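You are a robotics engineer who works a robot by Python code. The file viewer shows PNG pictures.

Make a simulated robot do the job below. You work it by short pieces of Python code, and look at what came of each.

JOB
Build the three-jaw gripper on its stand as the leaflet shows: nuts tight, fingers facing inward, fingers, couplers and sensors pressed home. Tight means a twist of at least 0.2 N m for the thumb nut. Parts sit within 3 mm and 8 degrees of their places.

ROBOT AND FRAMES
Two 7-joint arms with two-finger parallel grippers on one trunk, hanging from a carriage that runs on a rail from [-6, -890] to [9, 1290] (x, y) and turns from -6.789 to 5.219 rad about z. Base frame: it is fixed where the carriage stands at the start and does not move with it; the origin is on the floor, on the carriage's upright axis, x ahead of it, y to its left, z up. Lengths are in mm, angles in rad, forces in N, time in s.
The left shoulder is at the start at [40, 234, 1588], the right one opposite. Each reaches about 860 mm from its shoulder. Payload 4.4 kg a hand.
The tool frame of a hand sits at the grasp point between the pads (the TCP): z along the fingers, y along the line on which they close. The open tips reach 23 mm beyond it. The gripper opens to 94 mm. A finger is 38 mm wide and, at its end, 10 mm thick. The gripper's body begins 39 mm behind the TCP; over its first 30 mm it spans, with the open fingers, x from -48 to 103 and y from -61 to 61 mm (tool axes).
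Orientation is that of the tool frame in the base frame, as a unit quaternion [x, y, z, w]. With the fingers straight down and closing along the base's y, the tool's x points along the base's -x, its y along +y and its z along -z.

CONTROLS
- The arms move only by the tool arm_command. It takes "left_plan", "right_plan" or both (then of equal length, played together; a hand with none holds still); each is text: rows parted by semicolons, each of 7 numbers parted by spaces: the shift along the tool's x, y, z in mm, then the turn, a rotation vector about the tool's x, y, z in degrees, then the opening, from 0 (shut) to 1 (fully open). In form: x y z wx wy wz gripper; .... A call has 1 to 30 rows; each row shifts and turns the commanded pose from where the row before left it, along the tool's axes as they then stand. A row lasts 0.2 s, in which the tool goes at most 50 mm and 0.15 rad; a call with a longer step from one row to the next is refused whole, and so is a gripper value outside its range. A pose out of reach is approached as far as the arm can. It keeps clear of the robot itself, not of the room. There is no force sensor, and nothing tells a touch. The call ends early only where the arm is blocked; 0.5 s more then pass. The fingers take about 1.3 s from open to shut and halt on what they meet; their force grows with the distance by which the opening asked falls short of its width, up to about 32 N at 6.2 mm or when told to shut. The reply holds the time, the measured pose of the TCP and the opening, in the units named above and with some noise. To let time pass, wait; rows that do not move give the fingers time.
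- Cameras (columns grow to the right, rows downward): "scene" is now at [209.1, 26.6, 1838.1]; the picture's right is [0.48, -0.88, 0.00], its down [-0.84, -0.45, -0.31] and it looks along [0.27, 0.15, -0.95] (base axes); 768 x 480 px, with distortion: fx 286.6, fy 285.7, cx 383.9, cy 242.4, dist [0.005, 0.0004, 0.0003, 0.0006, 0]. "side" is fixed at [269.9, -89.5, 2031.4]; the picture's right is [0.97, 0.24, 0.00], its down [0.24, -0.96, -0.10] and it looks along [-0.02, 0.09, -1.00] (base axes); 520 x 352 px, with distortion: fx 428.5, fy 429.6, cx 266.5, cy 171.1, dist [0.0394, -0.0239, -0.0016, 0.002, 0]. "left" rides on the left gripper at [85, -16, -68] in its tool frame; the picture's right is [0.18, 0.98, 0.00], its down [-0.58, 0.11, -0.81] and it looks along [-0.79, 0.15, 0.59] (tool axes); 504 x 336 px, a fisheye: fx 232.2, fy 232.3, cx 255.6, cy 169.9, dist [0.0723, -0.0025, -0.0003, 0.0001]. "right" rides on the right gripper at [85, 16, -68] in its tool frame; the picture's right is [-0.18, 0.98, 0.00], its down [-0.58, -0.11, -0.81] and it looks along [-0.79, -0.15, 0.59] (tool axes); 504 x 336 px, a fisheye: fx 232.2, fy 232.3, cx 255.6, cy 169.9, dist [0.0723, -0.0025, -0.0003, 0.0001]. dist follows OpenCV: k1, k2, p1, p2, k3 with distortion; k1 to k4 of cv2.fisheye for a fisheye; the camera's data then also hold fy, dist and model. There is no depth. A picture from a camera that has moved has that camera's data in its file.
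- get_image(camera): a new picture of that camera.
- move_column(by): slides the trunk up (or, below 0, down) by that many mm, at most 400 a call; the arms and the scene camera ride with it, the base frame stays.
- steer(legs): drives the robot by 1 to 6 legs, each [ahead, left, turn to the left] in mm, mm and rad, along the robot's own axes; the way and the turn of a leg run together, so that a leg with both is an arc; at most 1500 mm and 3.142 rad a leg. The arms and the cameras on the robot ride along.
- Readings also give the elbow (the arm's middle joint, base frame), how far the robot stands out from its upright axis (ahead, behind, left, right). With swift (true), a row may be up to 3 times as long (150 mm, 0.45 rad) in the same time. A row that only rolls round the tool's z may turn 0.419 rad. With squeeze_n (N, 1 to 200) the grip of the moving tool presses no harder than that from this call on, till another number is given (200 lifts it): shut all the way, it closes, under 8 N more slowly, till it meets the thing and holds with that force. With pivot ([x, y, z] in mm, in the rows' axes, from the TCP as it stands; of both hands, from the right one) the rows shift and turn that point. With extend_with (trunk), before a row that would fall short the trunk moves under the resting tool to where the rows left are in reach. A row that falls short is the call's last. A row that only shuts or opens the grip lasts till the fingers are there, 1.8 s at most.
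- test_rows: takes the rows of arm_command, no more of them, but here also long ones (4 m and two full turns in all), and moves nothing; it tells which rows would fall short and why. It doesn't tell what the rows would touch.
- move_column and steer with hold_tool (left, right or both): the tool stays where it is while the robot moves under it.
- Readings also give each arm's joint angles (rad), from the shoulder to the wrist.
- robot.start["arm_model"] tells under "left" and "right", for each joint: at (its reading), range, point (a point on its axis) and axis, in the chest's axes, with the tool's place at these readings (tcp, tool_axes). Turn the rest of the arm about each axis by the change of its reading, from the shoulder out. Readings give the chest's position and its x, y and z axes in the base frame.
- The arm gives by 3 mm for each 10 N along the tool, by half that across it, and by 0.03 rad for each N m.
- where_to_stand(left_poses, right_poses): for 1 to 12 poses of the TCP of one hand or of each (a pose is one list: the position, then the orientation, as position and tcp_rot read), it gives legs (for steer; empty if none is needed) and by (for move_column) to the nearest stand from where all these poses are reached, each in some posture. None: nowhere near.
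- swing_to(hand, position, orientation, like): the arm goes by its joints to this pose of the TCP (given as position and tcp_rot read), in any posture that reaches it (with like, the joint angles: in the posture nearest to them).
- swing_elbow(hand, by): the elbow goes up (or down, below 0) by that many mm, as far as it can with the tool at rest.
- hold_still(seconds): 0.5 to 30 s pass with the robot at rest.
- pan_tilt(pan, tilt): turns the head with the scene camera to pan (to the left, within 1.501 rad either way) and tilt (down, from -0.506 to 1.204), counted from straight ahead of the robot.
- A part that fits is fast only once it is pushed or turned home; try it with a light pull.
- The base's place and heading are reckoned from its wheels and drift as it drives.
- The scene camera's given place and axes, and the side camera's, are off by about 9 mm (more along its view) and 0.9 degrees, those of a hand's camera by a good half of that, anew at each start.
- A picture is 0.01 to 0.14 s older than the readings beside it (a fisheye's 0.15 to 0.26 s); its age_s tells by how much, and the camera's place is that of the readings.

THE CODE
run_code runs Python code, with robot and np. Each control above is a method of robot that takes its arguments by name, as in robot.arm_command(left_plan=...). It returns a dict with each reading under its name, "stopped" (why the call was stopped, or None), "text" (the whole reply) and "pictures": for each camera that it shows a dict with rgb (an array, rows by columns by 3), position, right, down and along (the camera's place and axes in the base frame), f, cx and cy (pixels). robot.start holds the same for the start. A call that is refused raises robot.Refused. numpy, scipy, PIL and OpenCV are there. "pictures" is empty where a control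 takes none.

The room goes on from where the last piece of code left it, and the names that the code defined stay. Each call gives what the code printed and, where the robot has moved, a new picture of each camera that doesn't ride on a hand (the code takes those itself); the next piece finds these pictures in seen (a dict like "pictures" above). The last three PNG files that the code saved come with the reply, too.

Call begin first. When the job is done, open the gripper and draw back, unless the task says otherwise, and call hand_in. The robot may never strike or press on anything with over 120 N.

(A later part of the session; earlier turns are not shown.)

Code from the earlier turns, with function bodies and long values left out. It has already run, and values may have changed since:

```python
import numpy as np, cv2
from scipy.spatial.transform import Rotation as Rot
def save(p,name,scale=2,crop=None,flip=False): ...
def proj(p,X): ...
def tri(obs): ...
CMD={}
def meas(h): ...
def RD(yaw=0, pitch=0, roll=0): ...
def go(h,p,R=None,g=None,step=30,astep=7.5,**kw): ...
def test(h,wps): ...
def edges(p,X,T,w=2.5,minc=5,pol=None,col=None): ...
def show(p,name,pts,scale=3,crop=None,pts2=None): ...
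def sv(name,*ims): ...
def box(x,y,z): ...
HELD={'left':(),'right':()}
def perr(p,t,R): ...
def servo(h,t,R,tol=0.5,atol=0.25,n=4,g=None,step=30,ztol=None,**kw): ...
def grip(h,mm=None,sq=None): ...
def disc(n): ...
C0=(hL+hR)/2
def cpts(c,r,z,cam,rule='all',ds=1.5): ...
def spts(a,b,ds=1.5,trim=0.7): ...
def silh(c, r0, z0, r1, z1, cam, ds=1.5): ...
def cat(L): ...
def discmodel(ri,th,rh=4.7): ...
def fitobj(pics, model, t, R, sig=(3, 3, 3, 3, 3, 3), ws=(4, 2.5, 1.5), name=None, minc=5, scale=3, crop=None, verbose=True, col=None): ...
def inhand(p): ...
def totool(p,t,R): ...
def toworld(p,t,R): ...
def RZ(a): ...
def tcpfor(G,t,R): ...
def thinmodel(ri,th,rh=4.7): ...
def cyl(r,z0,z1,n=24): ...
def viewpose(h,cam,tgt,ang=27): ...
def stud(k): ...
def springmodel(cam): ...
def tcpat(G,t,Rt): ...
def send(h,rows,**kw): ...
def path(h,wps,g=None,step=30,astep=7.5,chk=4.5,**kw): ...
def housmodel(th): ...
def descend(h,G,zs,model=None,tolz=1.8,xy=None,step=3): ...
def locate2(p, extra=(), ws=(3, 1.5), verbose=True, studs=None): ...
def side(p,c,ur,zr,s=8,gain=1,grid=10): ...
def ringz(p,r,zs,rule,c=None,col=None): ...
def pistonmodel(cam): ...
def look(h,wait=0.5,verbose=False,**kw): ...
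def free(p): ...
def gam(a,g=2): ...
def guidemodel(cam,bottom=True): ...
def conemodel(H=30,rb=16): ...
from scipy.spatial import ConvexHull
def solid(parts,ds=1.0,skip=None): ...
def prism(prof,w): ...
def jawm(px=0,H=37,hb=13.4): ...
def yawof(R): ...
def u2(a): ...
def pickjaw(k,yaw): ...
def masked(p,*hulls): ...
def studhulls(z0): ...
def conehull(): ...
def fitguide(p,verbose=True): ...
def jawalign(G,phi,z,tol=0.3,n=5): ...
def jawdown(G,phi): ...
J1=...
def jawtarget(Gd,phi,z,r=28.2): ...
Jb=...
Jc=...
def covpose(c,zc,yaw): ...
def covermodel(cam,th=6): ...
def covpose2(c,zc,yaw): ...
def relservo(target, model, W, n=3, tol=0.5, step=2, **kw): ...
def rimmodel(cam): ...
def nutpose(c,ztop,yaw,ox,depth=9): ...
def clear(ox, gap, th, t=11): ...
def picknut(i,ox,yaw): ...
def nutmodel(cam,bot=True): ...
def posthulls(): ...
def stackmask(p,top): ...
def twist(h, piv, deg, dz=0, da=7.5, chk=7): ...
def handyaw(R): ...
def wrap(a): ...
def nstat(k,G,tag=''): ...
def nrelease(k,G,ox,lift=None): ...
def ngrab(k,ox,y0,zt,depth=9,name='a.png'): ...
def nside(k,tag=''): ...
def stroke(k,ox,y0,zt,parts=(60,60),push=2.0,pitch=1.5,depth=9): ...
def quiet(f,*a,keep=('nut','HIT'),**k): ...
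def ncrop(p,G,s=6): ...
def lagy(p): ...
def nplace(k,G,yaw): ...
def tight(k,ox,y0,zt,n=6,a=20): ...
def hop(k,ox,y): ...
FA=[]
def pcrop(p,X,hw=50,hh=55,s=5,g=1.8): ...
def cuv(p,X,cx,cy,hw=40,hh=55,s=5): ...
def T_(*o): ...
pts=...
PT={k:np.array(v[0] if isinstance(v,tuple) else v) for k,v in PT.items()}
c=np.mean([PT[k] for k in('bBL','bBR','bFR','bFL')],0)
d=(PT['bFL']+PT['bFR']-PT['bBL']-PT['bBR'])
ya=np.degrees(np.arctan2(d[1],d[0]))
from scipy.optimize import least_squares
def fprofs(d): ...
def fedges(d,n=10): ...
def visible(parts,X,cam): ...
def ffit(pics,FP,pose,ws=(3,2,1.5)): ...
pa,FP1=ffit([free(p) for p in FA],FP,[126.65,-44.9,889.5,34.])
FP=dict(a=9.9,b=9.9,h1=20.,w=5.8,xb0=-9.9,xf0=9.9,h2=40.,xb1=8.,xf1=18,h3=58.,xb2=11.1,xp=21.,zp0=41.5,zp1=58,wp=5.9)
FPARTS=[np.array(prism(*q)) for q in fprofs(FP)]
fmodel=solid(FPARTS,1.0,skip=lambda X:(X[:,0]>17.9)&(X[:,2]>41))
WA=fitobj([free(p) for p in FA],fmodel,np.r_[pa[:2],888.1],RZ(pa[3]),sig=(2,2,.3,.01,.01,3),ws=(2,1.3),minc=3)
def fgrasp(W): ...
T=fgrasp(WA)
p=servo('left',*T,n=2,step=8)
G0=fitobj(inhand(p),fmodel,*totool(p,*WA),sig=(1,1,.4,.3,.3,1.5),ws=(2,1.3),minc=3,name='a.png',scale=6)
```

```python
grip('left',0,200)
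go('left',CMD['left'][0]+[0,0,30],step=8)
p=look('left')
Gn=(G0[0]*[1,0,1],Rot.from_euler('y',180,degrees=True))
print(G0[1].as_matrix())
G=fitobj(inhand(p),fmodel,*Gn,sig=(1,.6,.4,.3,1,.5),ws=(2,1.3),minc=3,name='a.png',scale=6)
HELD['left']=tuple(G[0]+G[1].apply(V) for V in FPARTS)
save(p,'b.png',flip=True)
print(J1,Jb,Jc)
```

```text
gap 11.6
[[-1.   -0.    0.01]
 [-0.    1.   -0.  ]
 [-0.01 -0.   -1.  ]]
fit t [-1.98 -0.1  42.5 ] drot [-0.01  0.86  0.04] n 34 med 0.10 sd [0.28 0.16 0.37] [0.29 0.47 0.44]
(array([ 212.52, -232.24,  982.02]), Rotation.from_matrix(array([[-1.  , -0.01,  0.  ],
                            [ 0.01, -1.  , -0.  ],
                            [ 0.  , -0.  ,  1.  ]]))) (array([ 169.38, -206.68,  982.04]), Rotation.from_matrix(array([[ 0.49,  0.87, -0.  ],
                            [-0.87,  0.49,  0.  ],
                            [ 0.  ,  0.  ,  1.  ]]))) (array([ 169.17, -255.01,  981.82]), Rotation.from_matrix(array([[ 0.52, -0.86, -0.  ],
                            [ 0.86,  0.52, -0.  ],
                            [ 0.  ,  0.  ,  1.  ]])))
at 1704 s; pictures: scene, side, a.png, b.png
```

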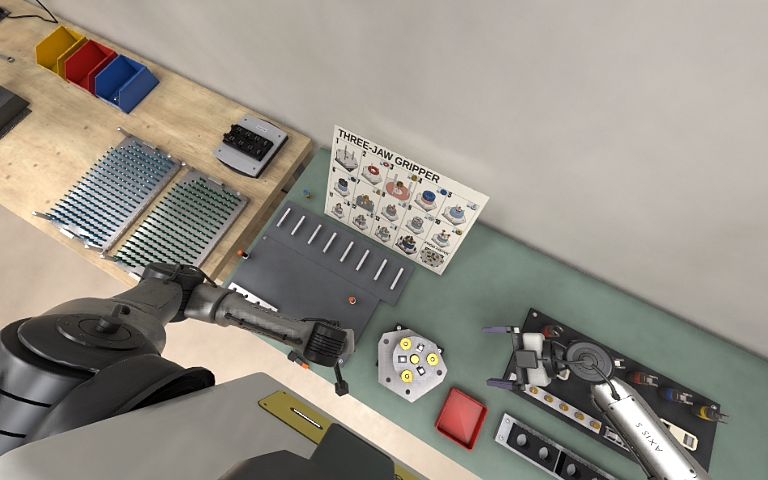

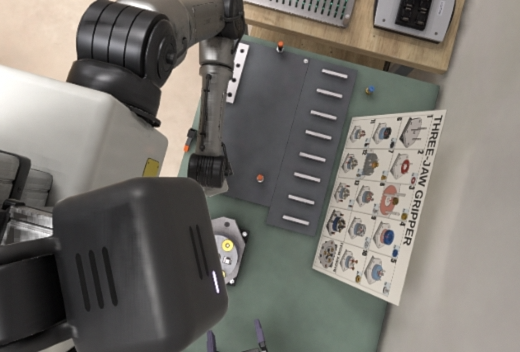

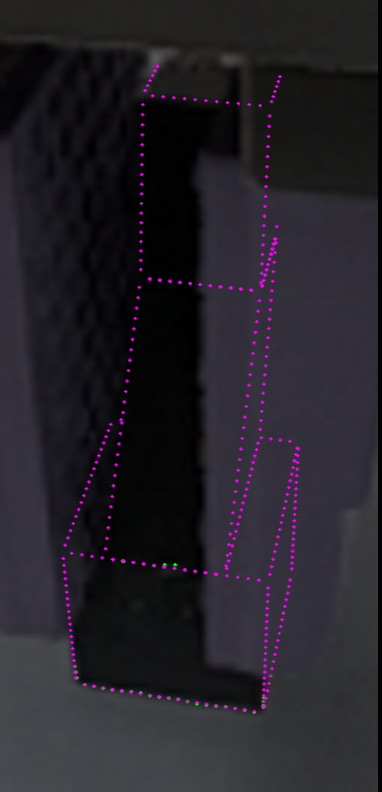

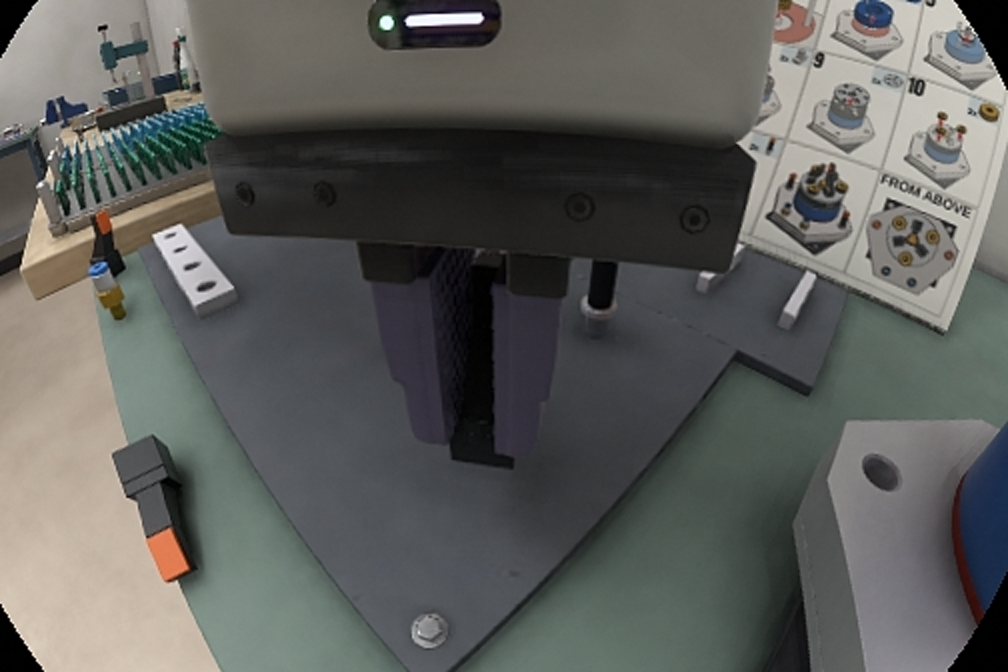

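```python
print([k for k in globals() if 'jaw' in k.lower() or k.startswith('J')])
for k in [k for k in globals() if 'jaw' in k.lower()]:
    v=globals()[k]
    if hasattr(v,'parts'): print(k,[np.array(q).min(0).tolist()+np.array(q).max(0).tolist() for q in v.parts])
G=(G[0],Rot.from_euler('y',0.4,degrees=True)*Gn[1])
T=tcpfor(G,np.r_[Jb[0][:2],1045],RZ(-60.45))
path('left',[(np.r_[CMD['left'][0][:2],1030],CMD['left'][1]),(np.r_[165,-90,1095.],RD(-15)),(T[0]+[0,0,8],T[1])])
p=servo('left',*T,n=2,step=8)
save(p,'b.png',flip=True)
q=look('right'); q=locate2(free(q),verbose=False); save(q,'c.png',flip=True)
```

```text
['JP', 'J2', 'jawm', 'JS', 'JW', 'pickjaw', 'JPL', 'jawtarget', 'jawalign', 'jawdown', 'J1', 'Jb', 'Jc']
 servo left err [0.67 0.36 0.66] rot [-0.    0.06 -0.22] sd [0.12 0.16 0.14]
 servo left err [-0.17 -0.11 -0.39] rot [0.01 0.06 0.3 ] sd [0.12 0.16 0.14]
at 1710 s; pictures: scene, side, b.png, c.png
```

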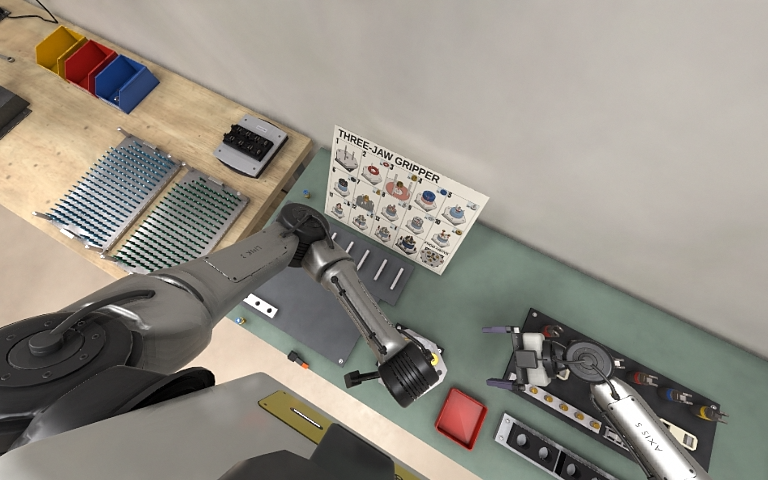

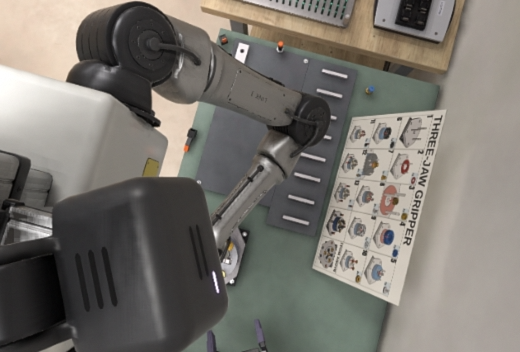

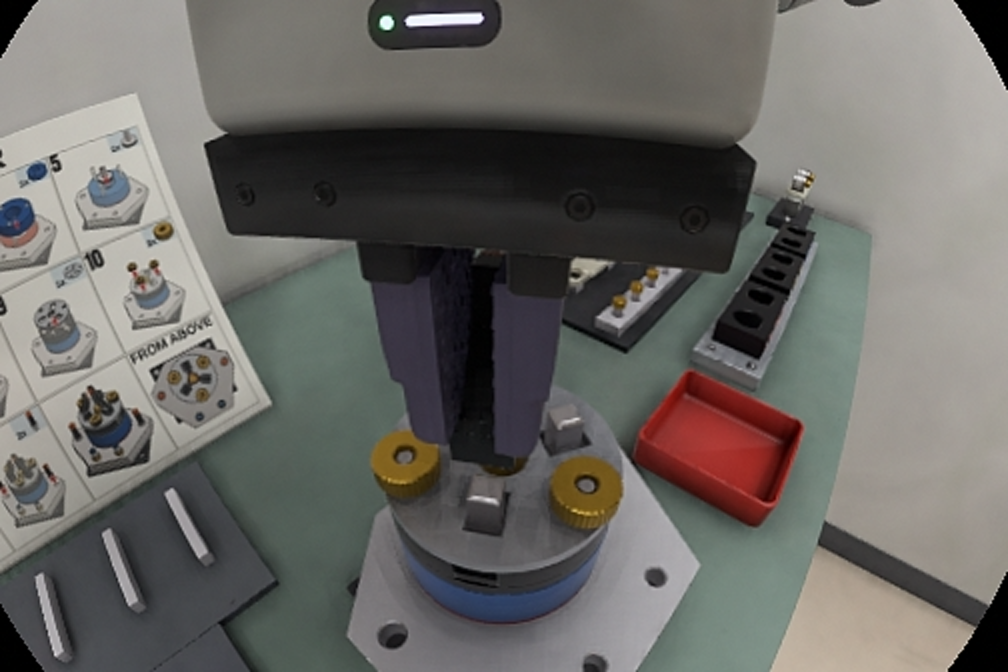

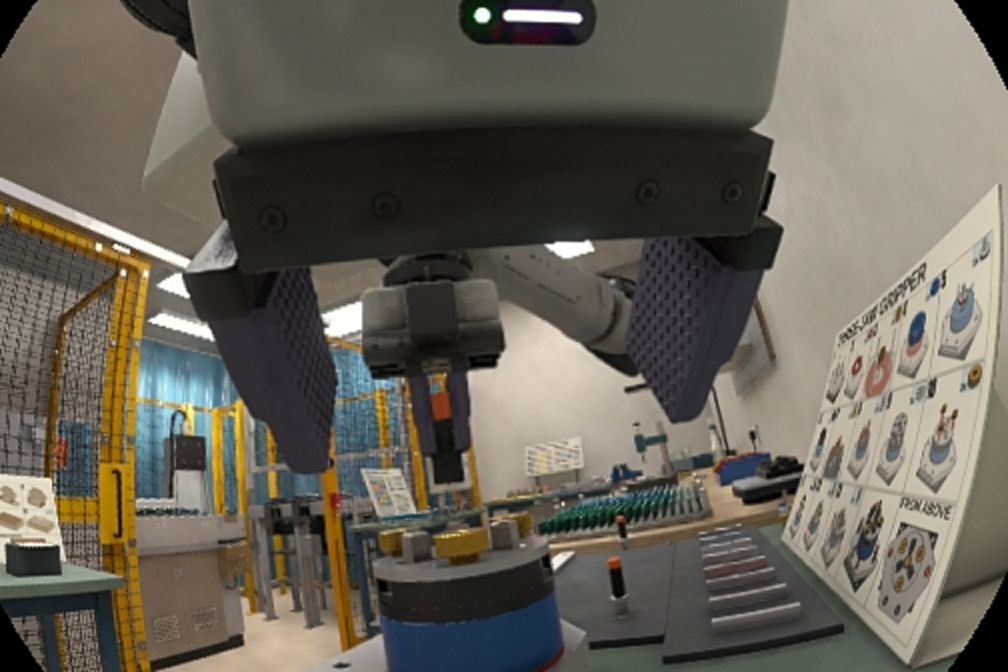

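```python
PV=np.r_[box((-6,6),(-6,6),(-16.8,-1.2)),box((-4.8,4.8),(-4.8,4.8),(0,))]
pmodel=solid([PV],0.8,skip=lambda X:X[:,2]<-14)
def pfit(p,J,name='a.png',sig=(1.5,.7,.2,.2,.2,.7)):
    R=J[1]; yw=yawof(R)
    # fit in the post's own frame so that the prior is radial / tangential
    q=dict(p); Ri=RZ(-yw); 
    for k in('right','down','along'): q[k]=Ri.apply(p[k])
    q['position']=Ri.apply(p['position']-np.r_[J[0][:2],1019]); 
    t,Rr=fitobj(q,pmodel,np.zeros(3),Rot.identity(),sig=sig,ws=(2.2,1.3),minc=3,name=name,scale=10)
    return np.r_[J[0][:2],1019]+RZ(yw).apply(t),RZ(yw)*Rr
print(p.keys())
pp=dict(p); pp['mask']=p['gmask']
W=pfit(pp,Jb); print(W[0],np.linalg.norm(W[0][:2]-C0),np.degrees(np.arctan2(*(W[0][:2]-C0)[::-1])))
```

```text
dict_keys(['position', 'right', 'down', 'along', 'f', 'cx', 'cy', 'fy', 'dist', 'model', 'age_s', 'rgb', 'hand', 'id', 'tcp', 'R', 'gap', 'q', 'cmd', 'chest', 'pos0', 'Rt', 'pt', 'ptc', 'Rt0', 'gmask', 'mask', 'dp', 'fi', 'sd', 'ee', 't', 'Rw'])
fit t [-0.26  0.61  0.07] drot [-0.06 -0.04 -0.03] n 135 med 0.31 sd [0.15 0.07 0.2 ] [0.2  0.2  0.48]
[ 169.78 -206.15 1019.07] 28.596471190259354 118.1756024308272
at 1710 s; pictures: a.png
```

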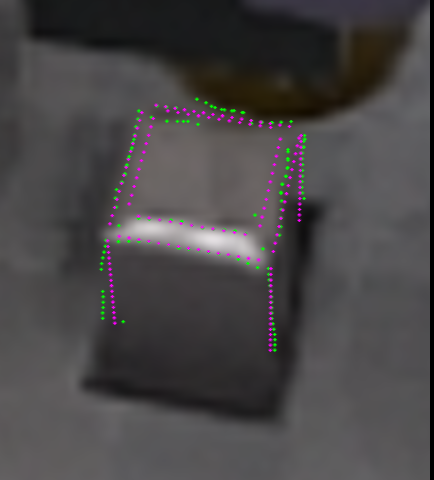

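```python
def falign(G,W,z,tol=0.3,n=4):
    for i in range(n):
        p=look('left'); tw=toworld(p,*G); e=tw[0]-np.r_[W[0][:2],z]; a=(tw[1]*W[1].inv()).as_rotvec()
        print(' err',W[1].inv().apply(e),'rot',np.degrees(a))
        if (np.abs(e[:2]).max()<tol and abs(e[2])<1 and np.degrees(np.abs(a).max())<0.5) or i==n-1: return p
        k=1 if np.abs(e).max()>1.5 else 0.75
        go('left',CMD['left'][0]-k*e,Rot.from_rotvec(-a*0.7)*CMD['left'][1],step=6)
W=(W[0],RZ(-60.45))
p=falign(G,W,1036)
W2=pfit(free(p),W); print(W2[0])
W=((W[0]+W2[0])/2,W[1])
p=falign(G,W,1022)
p=descend('left',G,[1019.5,1017.5,1015,1012,1009,1006,1004],xy=W[0][:2],tolz=1.6)
save(p,'b.png',flip=True)
```

```text
err [ 0.3  -0.81  8.65] rot [0.02 0.06 0.3 ]
 err [ 0.04 -0.15  0.64] rot [-0.05  0.04  0.27]
fit t [-0.25  0.02  0.01] drot [-0.06  0.01 -0.4 ] n 106 med 0.37 sd [0.16 0.07 0.2 ] [0.2  0.2  0.53]
[ 169.68 -205.92 1019.01]
 err [ 0.13  0.03 14.7 ] rot [-0.05  0.03  0.27]
 err [ 0.03 -0.64  0.42] rot [-0.04  0.04 -0.2 ]
 err [-1.03  0.48 -0.67] rot [-0.03  0.05 -0.19]
 err [0.1  0.39 0.32] rot [-0.01  0.05 -0.21]
aim 1019.5 obj [  -0.35   -0.59 1019.52] [ -0.06  -0.   -60.64] lag 0.46
aim 1017.5 obj [   0.71    0.11 1017.35] [ -0.06  -0.02 -60.64] lag 0.31
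aim 1015 obj [  -0.1    -0.97 1016.17] [ -0.02  -0.02 -60.66] lag 1.48
aim 1012 obj [  -0.26    0.31 1010.47] [ -0.07   0.01 -60.65] lag -0.05
aim 1009 obj [   0.14   -0.61 1009.45] [ -0.07   0.   -60.66] lag 0.4
aim 1006 obj [   0.42    0.62 1006.23] [ -0.09  -0.01 -60.65] lag 0.63
aim 1004 obj [   0.23   -0.35 1004.6 ] [  0.03   0.12 -60.69] lag 1.24
at 1724 s; pictures: scene, side, a.png, b.png
```

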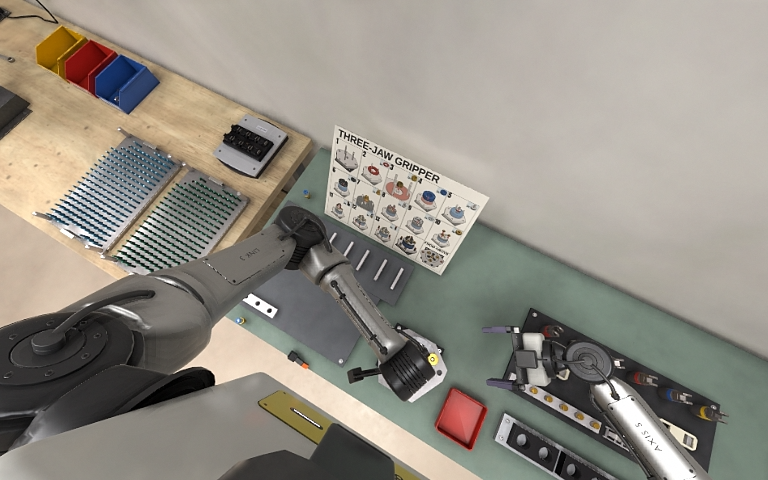

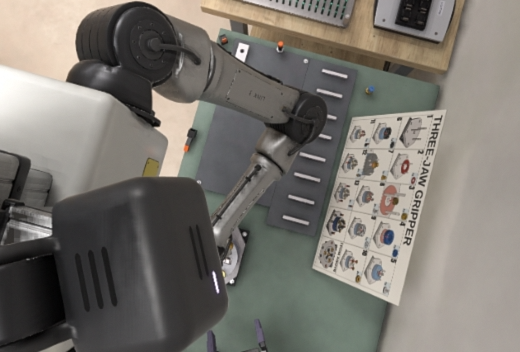

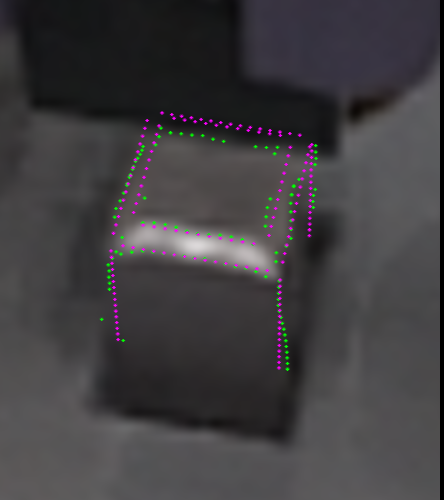

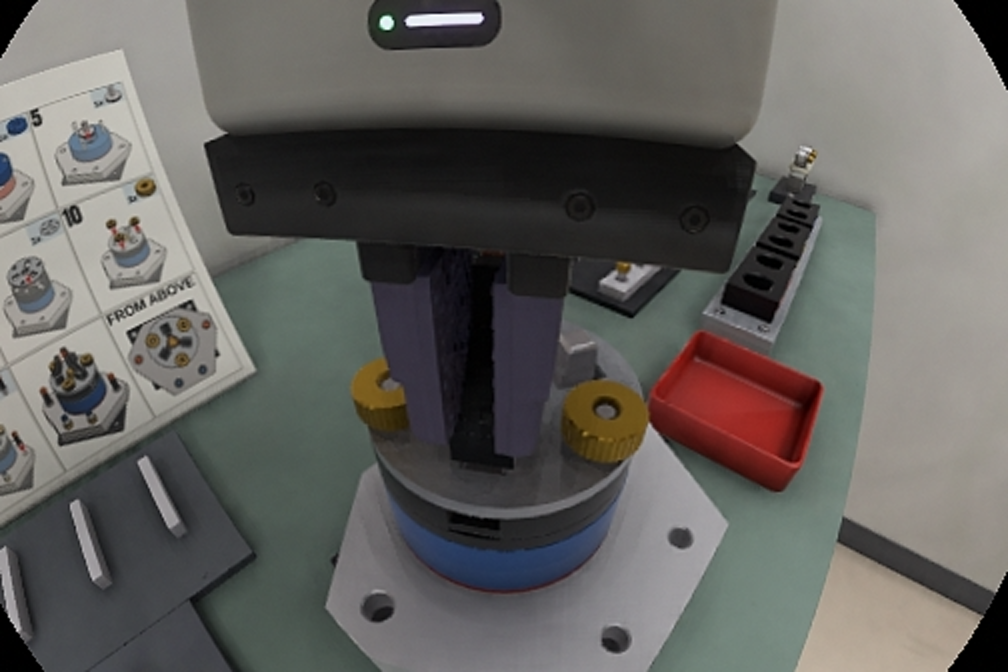

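```python
def press(G,n,d=1.5,base=0.4,fmax=40,model=None):
    for i in range(n):
        go('left',CMD['left'][0]-[0,0,d],step=2,chk=0)
        p=look('left'); tw=toworld(p,*G); F=(p['t'][2]-CMD['left'][0][2]-base)/0.3
        s=''
        if model:
            Gi=fitobj(inhand(p),model,*G,sig=(.1,.3,2,.1,.3,.1),ws=(2,1.3),minc=3,verbose=False); s='slip %.2f'%(G[0][2]-Gi[0][2])
        print('obj',tw[0],'F %.0f'%F,s)
        if F>fmax: break
    return p
p=press(G,8,model=fmodel,fmax=33)
save(p,'b.png',flip=True)
```

```text
obj [ 169.95 -206.46 1004.51] F 8 slip 0.12
obj [ 169.98 -206.49 1004.49] F 12 slip 0.16
obj [ 170.04 -206.64 1004.44] F 17 slip 0.18
obj [ 170.1  -206.76 1004.41] F 22 slip 0.11
obj [ 170.14 -206.73 1004.38] F 27 slip 0.08
obj [ 170.03 -206.94 1004.36] F 32 slip 0.05
obj [ 170.08 -207.09 1004.32] F 37 slip 0.13
at 1730 s; pictures: scene, side, b.png
```

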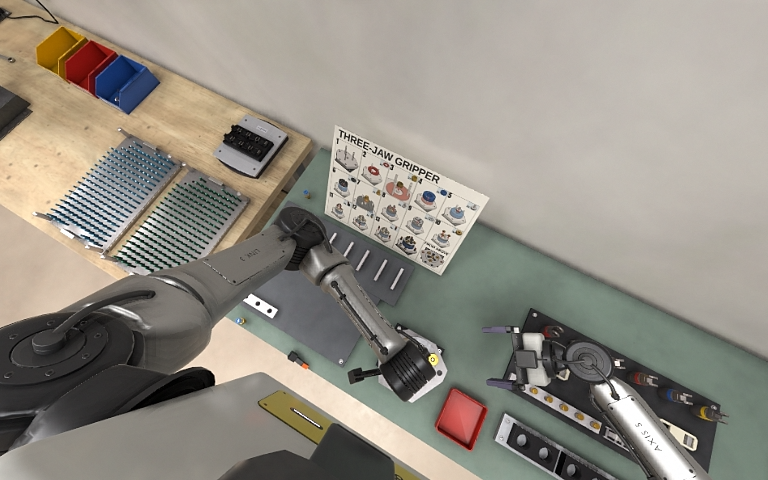

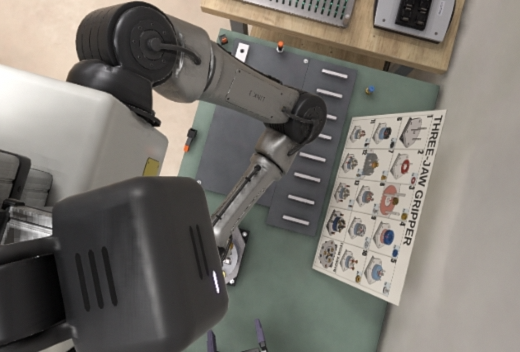

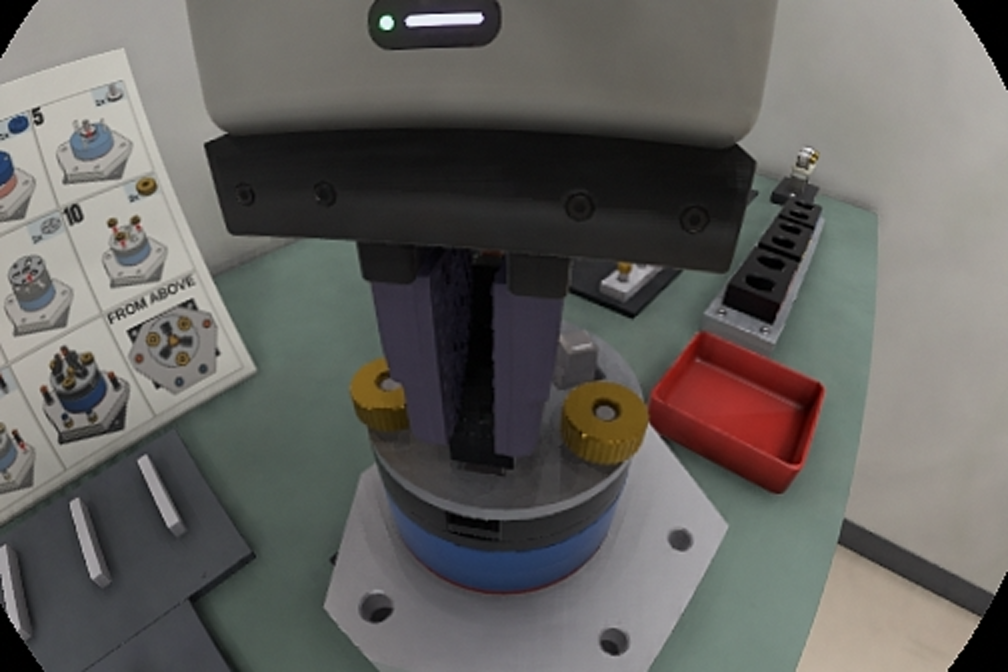

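```python
def pull(G,fs=(0,-3,-6,-9),base=0.4):
    p=look('left'); z0=p['t'][2]; c=CMD['left'][0].copy()
    for f in fs:
        go('left',np.r_[c[:2],z0-base-0.3*f],step=3,chk=0)
        p=look('left'); tw=toworld(p,*G); print('obj',tw[0],'F %.1f'%((p['t'][2]-CMD['left'][0][2]-base)/0.3))
        if p['t'][2]-z0>2.5: break
    return p
p=pull(G,(0,-3,-6,-9,-12))
```

```text
obj [ 169.89 -206.68 1004.49] F 0.6
obj [ 169.82 -206.35 1004.57] F -2.1
obj [ 169.8  -206.55 1004.98] F -3.7
obj [ 169.79 -206.54 1004.98] F -6.7
obj [ 169.66 -206.58 1008.01] F 0.3
at 1736 s; pictures: scene, side
```

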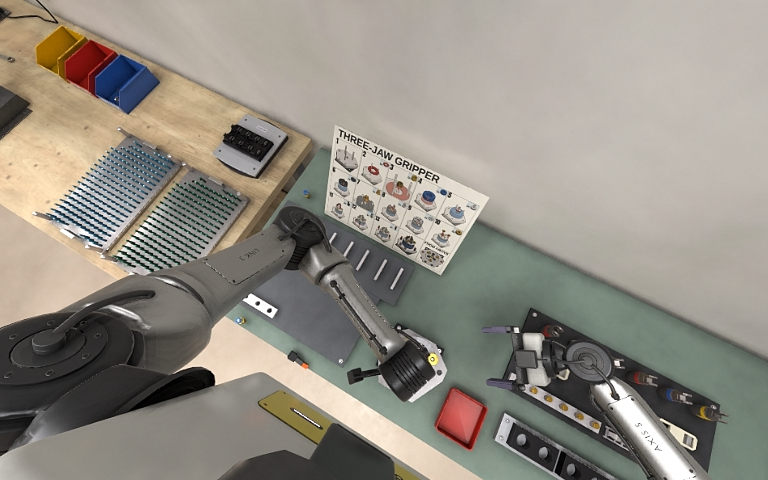

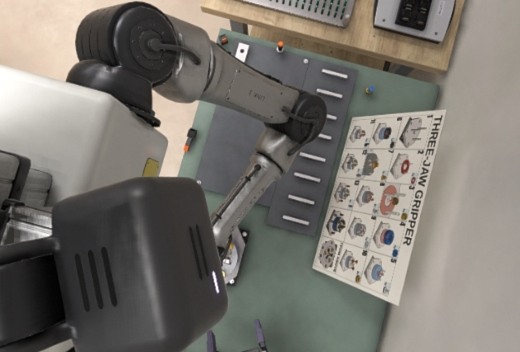

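```python
p=press(G,14,d=0.6,fmax=14)
p=press(G,4,d=2,fmax=28)
p=pull(G,(0,-3,-5.5,0))
```

```text
obj [ 169.79 -206.63 1006.79] F -2 
obj [ 169.81 -206.64 1006.82] F 0 
obj [ 169.71 -206.63 1005.63] F -2 
obj [ 169.73 -206.48 1004.43] F -4 
obj [ 169.75 -206.51 1004.48] F -1 
obj [ 169.83 -206.59 1004.19] F -0 
obj [ 169.83 -206.55 1004.19] F 2 
obj [ 169.82 -206.58 1004.18] F 4 
obj [ 169.81 -206.47 1004.16] F 6 
obj [ 169.77 -206.48 1004.04] F 7 
obj [ 169.88 -206.6  1004.02] F 9 
obj [ 169.96 -206.78 1003.95] F 11 
obj [ 170.01 -206.86 1003.96] F 13 
obj [ 170.04 -206.98 1003.9 ] F 15 
obj [ 170.09 -207.08 1003.83] F 21 
obj [ 170.13 -207.17 1003.86] F 28 
obj [ 170.18 -207.33 1003.76] F 34 
obj [ 169.5  -205.8  1004.16] F 1.3
obj [ 169.52 -205.78 1004.25] F -1.3
obj [ 169.57 -205.76 1005.29] F -0.4
obj [ 169.2  -206.15 1004.2 ] F 1.5
at 1755 s; pictures: scene, side
```

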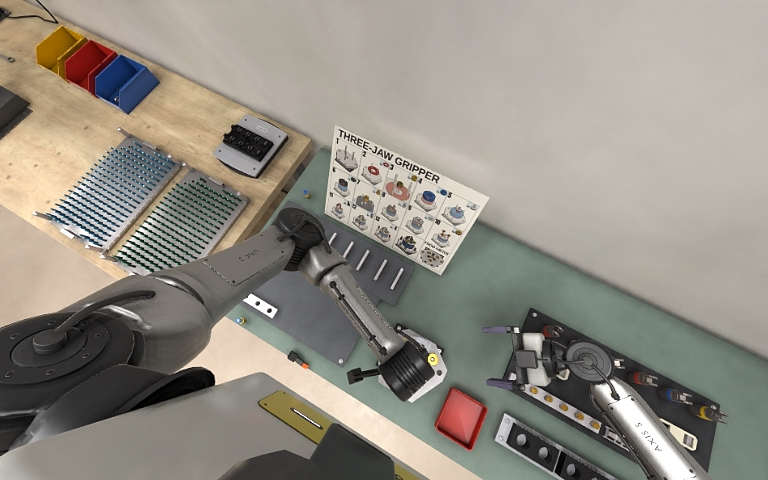

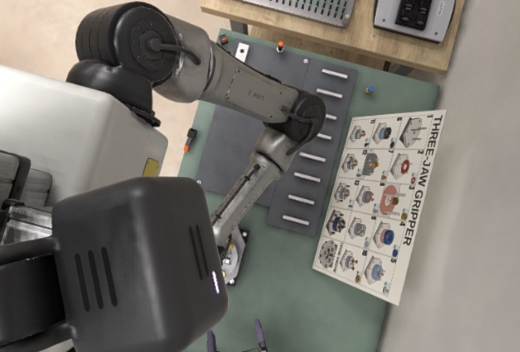

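```python
def ramp(G,ds,model=None):
    for d in ds:
        go('left',CMD['left'][0]+[0,0,d],step=2,chk=0)
        p=look('left'); tw=toworld(p,*G); s=''
        if model:
            Gi=fitobj(inhand(p),model,*G,sig=(.1,.3,2,.1,.3,.1),ws=(2,1.3),minc=3,verbose=False); s='slip %.2f'%(G[0][2]-Gi[0][2])
        print('cmd %.2f'%(CMD['left'][0][2]-G[0][2]),'obj',tw[0],'lag %.2f'%(p['t'][2]-CMD['left'][0][2]),'read %.1f'%(meas('left')[0][2]-G[0][2]),s)
    return p
p=ramp(G,[-3,-3,-2,4,3]+[0.7]*11,fmodel)
save(p,'b.png',flip=True)
```

```text
cmd 1000.34 obj [ 169.31 -206.4  1004.04] lag 3.68 read 1004.0 slip 0.22
cmd 997.34 obj [ 169.43 -206.65 1003.9 ] lag 6.54 read 1003.0 slip 0.20
cmd 995.34 obj [ 169.55 -206.83 1003.88] lag 8.53 read 1003.0 slip 0.16
cmd 999.34 obj [ 169.67 -206.83 1004.06] lag 4.71 read 1003.1 slip 0.13
cmd 1002.34 obj [ 170.02 -206.7  1004.23] lag 1.87 read 1002.8 slip 0.24
cmd 1003.04 obj [ 169.95 -206.56 1004.27] lag 1.22 read 1002.9 slip 0.19
cmd 1003.74 obj [ 169.97 -206.66 1004.28] lag 0.52 read 1002.9 slip 0.26
cmd 1004.44 obj [ 169.88 -206.57 1005.3 ] lag 0.84 read 1005.0 slip 0.18
cmd 1005.14 obj [ 169.52 -205.69 1006.08] lag 0.93 read 1005.8 slip 0.25
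cmd 1005.84 obj [ 169.48 -205.71 1006.11] lag 0.25 read 1005.8 slip 0.21
cmd 1006.54 obj [ 169.36 -205.66 1006.9 ] lag 0.34 read 1006.4 slip 0.21
cmd 1007.24 obj [ 169.46 -205.73 1007.05] lag -0.21 read 1006.4 slip 0.20
cmd 1007.94 obj [ 169.51 -205.79 1007.94] lag -0.01 read 1006.8 slip 0.15
cmd 1008.64 obj [ 169.43 -205.77 1008.86] lag 0.20 read 1009.3 slip 0.22
cmd 1009.34 obj [ 169.45 -205.88 1009.82] lag 0.47 read 1010.8 slip 0.25
cmd 1010.04 obj [ 169.81 -206.71 1010.59] lag 0.53 read 1010.2 slip 0.19
at 1770 s; pictures: scene, side, b.png
```

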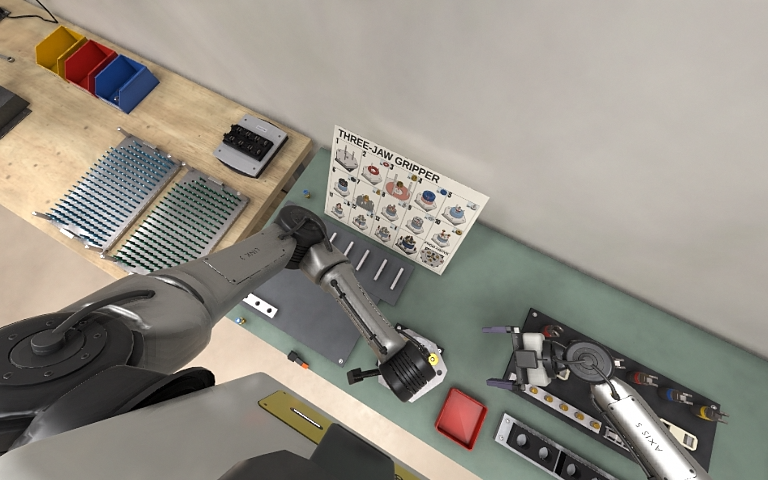

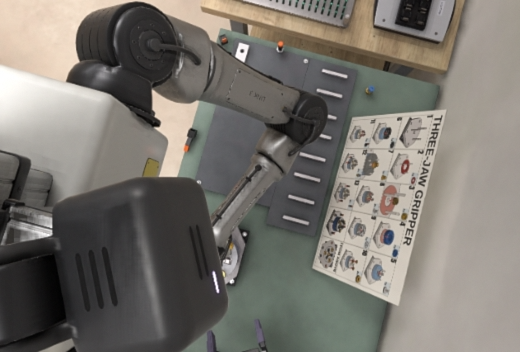

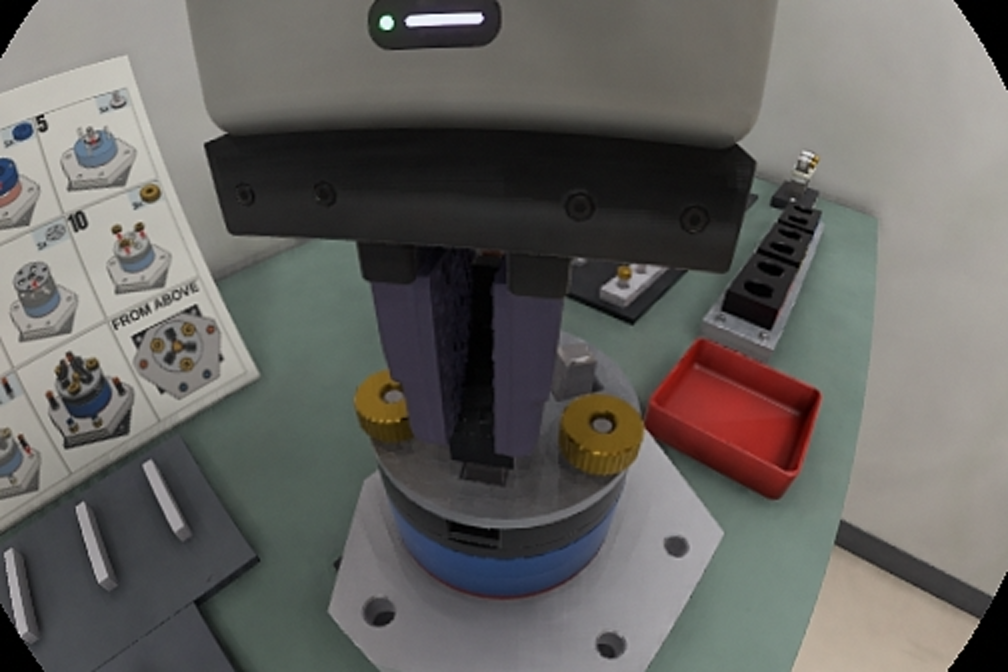

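```python
p=descend('left',G,[1007,1004.5],xy=np.array([169.6,-206.0]),tolz=1.6)
z1=None
for i in range(10):
    p=ramp(G,[-3 if i<2 else -2],fmodel); z=toworld(p,*G)[0][2]
    if z<1003.0 or p['t'][2]-CMD['left'][0][2]>17.5: break
save(p,'b.png',flip=True)
```

```text
aim 1007 obj [   0.17   -0.81 1006.94] [ -0.03   0.06 -60.23] lag 0.46
aim 1004.5 obj [  -0.03   -0.01 1004.53] [  0.     0.02 -60.24] lag 0.48
cmd 1001.03 obj [ 169.64 -206.08 1004.46] lag 3.42 read 1003.2 slip 0.20
cmd 998.03 obj [ 169.66 -206.21 1004.41] lag 6.37 read 1003.2 slip 0.19
cmd 996.03 obj [ 169.72 -206.32 1004.37] lag 8.32 read 1003.1 slip 0.23
cmd 994.03 obj [ 169.77 -206.49 1004.38] lag 10.34 read 1004.9 slip 0.18
cmd 992.03 obj [ 169.79 -206.59 1004.36] lag 12.32 read 1004.9 slip 0.18
cmd 990.03 obj [ 169.85 -206.72 1004.39] lag 14.34 read 1004.9 slip 0.20
cmd 988.03 obj [ 169.88 -206.89 1004.39] lag 16.34 read 1004.9 slip 0.21
cmd 986.03 obj [ 169.94 -207.02 1004.36] lag 18.32 read 1004.9 slip 0.12
at 1781 s; pictures: scene, side, b.png
```

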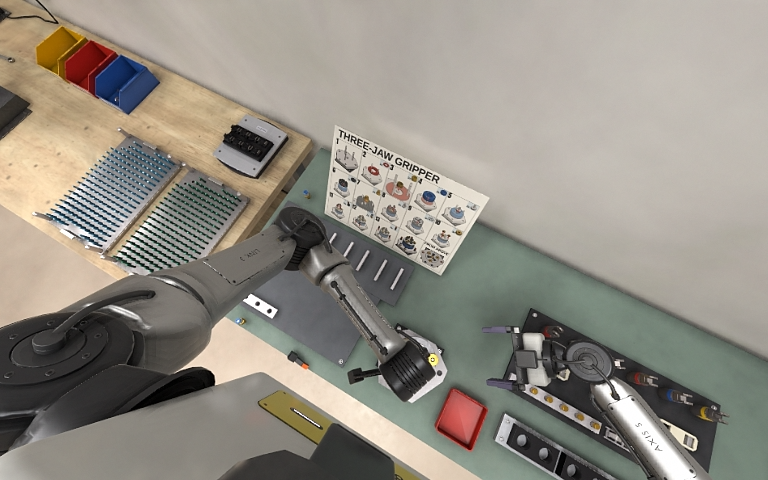

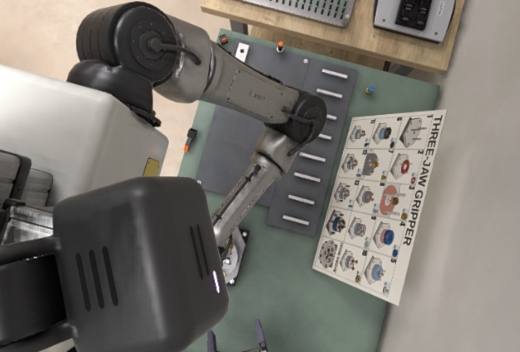

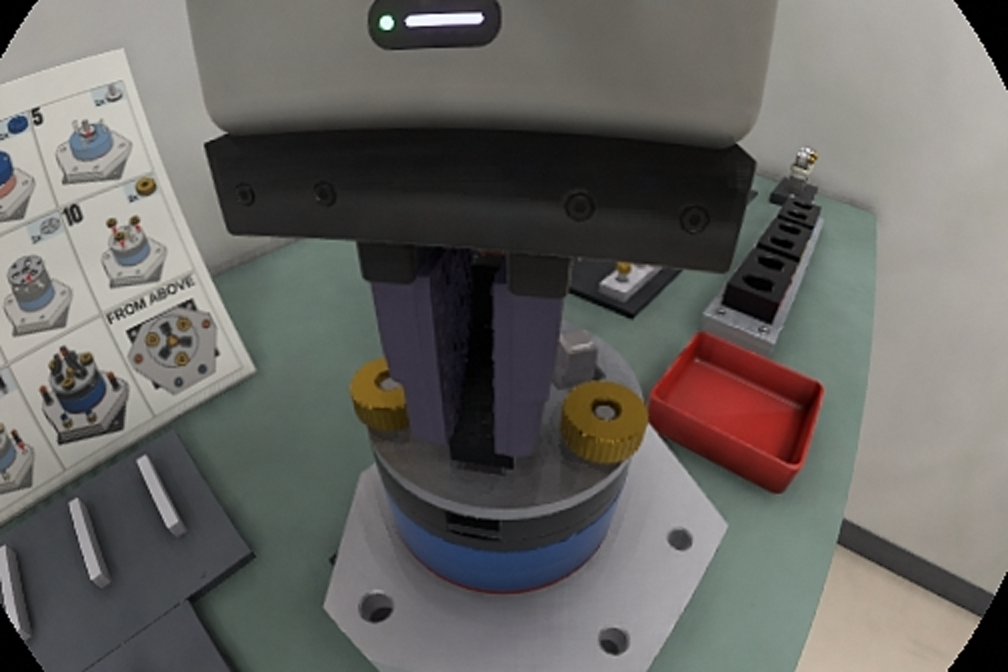

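```python
p=ramp(G,[9,6,2.5,0.7,0.7,0.7,0.6])
```

```text
cmd 995.03 obj [ 169.94 -207.08 1004.34] lag 9.29 read 1004.9 
cmd 1001.03 obj [ 169.92 -207.11 1004.4 ] lag 3.35 read 1005.0 
cmd 1003.53 obj [ 169.48 -206.15 1004.5 ] lag 0.96 read 1005.0 
cmd 1004.23 obj [ 169.3  -205.61 1004.53] lag 0.28 read 1004.0 
cmd 1004.93 obj [ 169.33 -205.65 1004.51] lag -0.44 read 1004.0 
cmd 1005.63 obj [ 169.29 -205.67 1004.85] lag -0.79 read 1004.3 
cmd 1006.23 obj [ 169.27 -205.69 1004.85] lag -1.39 read 1004.3
at 1789 s; pictures: scene, side
```

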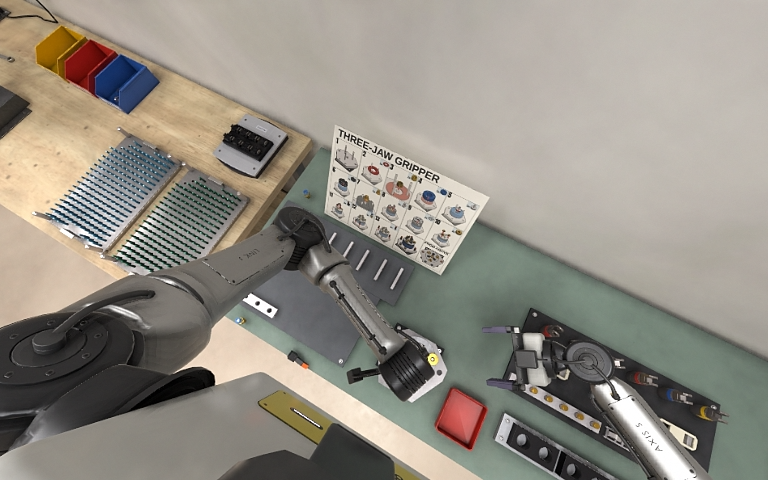

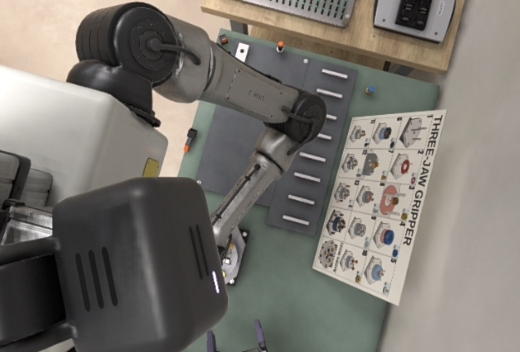

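```python
p=ramp(G,[-3,-3,3.8])
grip('left',28,200); HELD['left']=()
go('left',CMD['left'][0]+[0,0,52],step=8)
p=look('left'); save(p,'b.png',flip=True)
FW={}
FW['b']=fitobj(free(p),fmodel,np.r_[169.4,-205.8,1004.3],RZ(-60.45),sig=(1,1,1,1,1,1),ws=(2,1.3),minc=3)
print(CMD['left'][0])
wp=[(np.r_[180,-100,1095.],RD(-30)),(np.r_[180,100,1040.],RD(0)),(np.r_[60,300,1000.],RD(30))]
print(test('left',wp))
```

```text
cmd 1003.23 obj [ 169.36 -205.96 1004.52] lag 1.27 read 1003.9 
cmd 1000.23 obj [ 169.35 -205.99 1004.45] lag 4.21 read 1003.9 
cmd 1004.03 obj [ 169.23 -205.75 1004.47] lag 0.42 read 1004.0 
gap 28.7
fit t [ 169.54 -204.97 1004.12] drot [ 0.85 -0.68  2.3 ] n 358 med 0.25 sd [0.14 0.17 0.38] [0.27 0.24 0.25]
[ 168.5  -203.   1098.54]
every row is in reach
at 1796 s; pictures: scene, side, b.png
```

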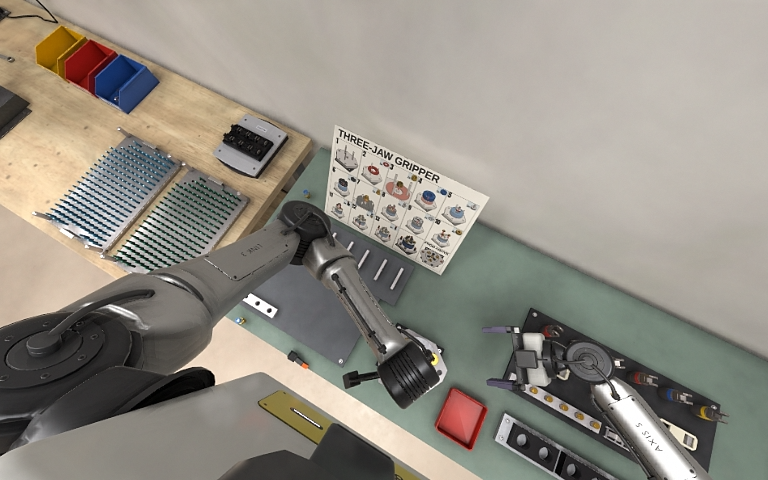

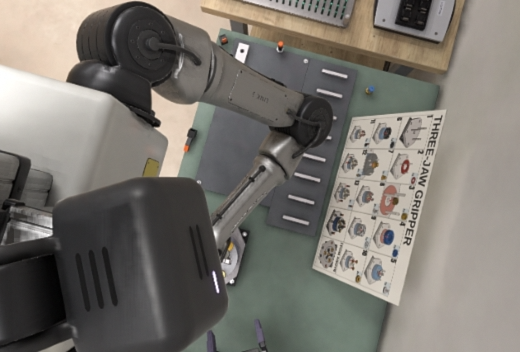

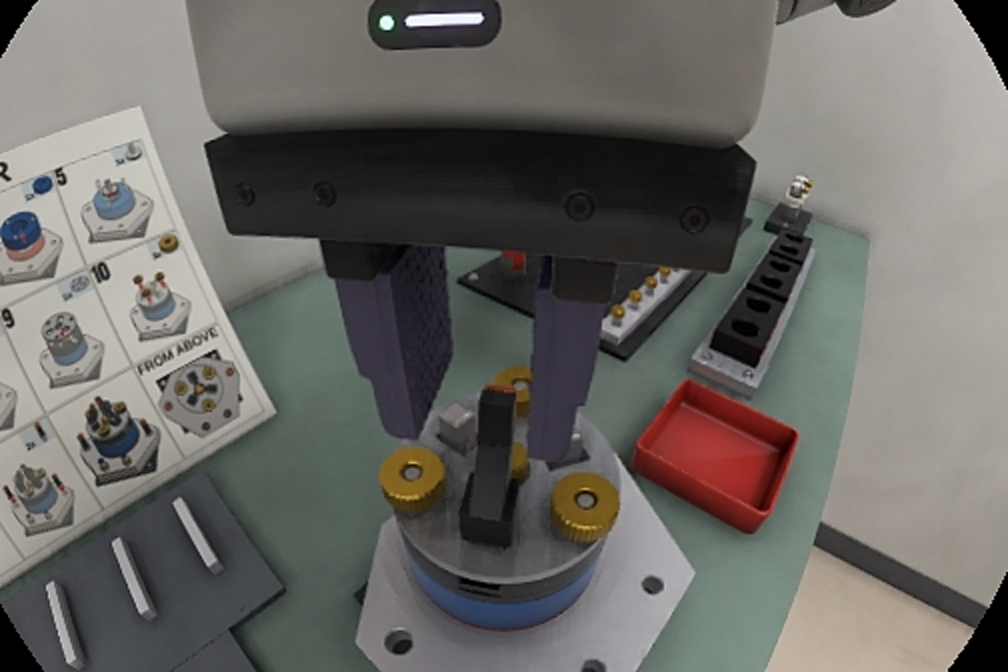

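```python
path('left',wp,g=1,chk=7)
FB=[]
for y,c in ((60,(30,310,990)),(0,(35,325,985))):
    go('left',np.array(c,float),RD(y),chk=7); p=look('left'); FB.append(p); print(p['t'],p['sd'][:3])
save(FB[0],'a.png',flip=True); save(FB[1],'b.png',flip=True)
```

```text
[ 27.52 309.42 988.65] [0.18 0.17 0.31]
[ 33.92 323.99 982.97] [0.27 0.2  0.28]
at 1804 s; pictures: scene, side, a.png, b.png
```

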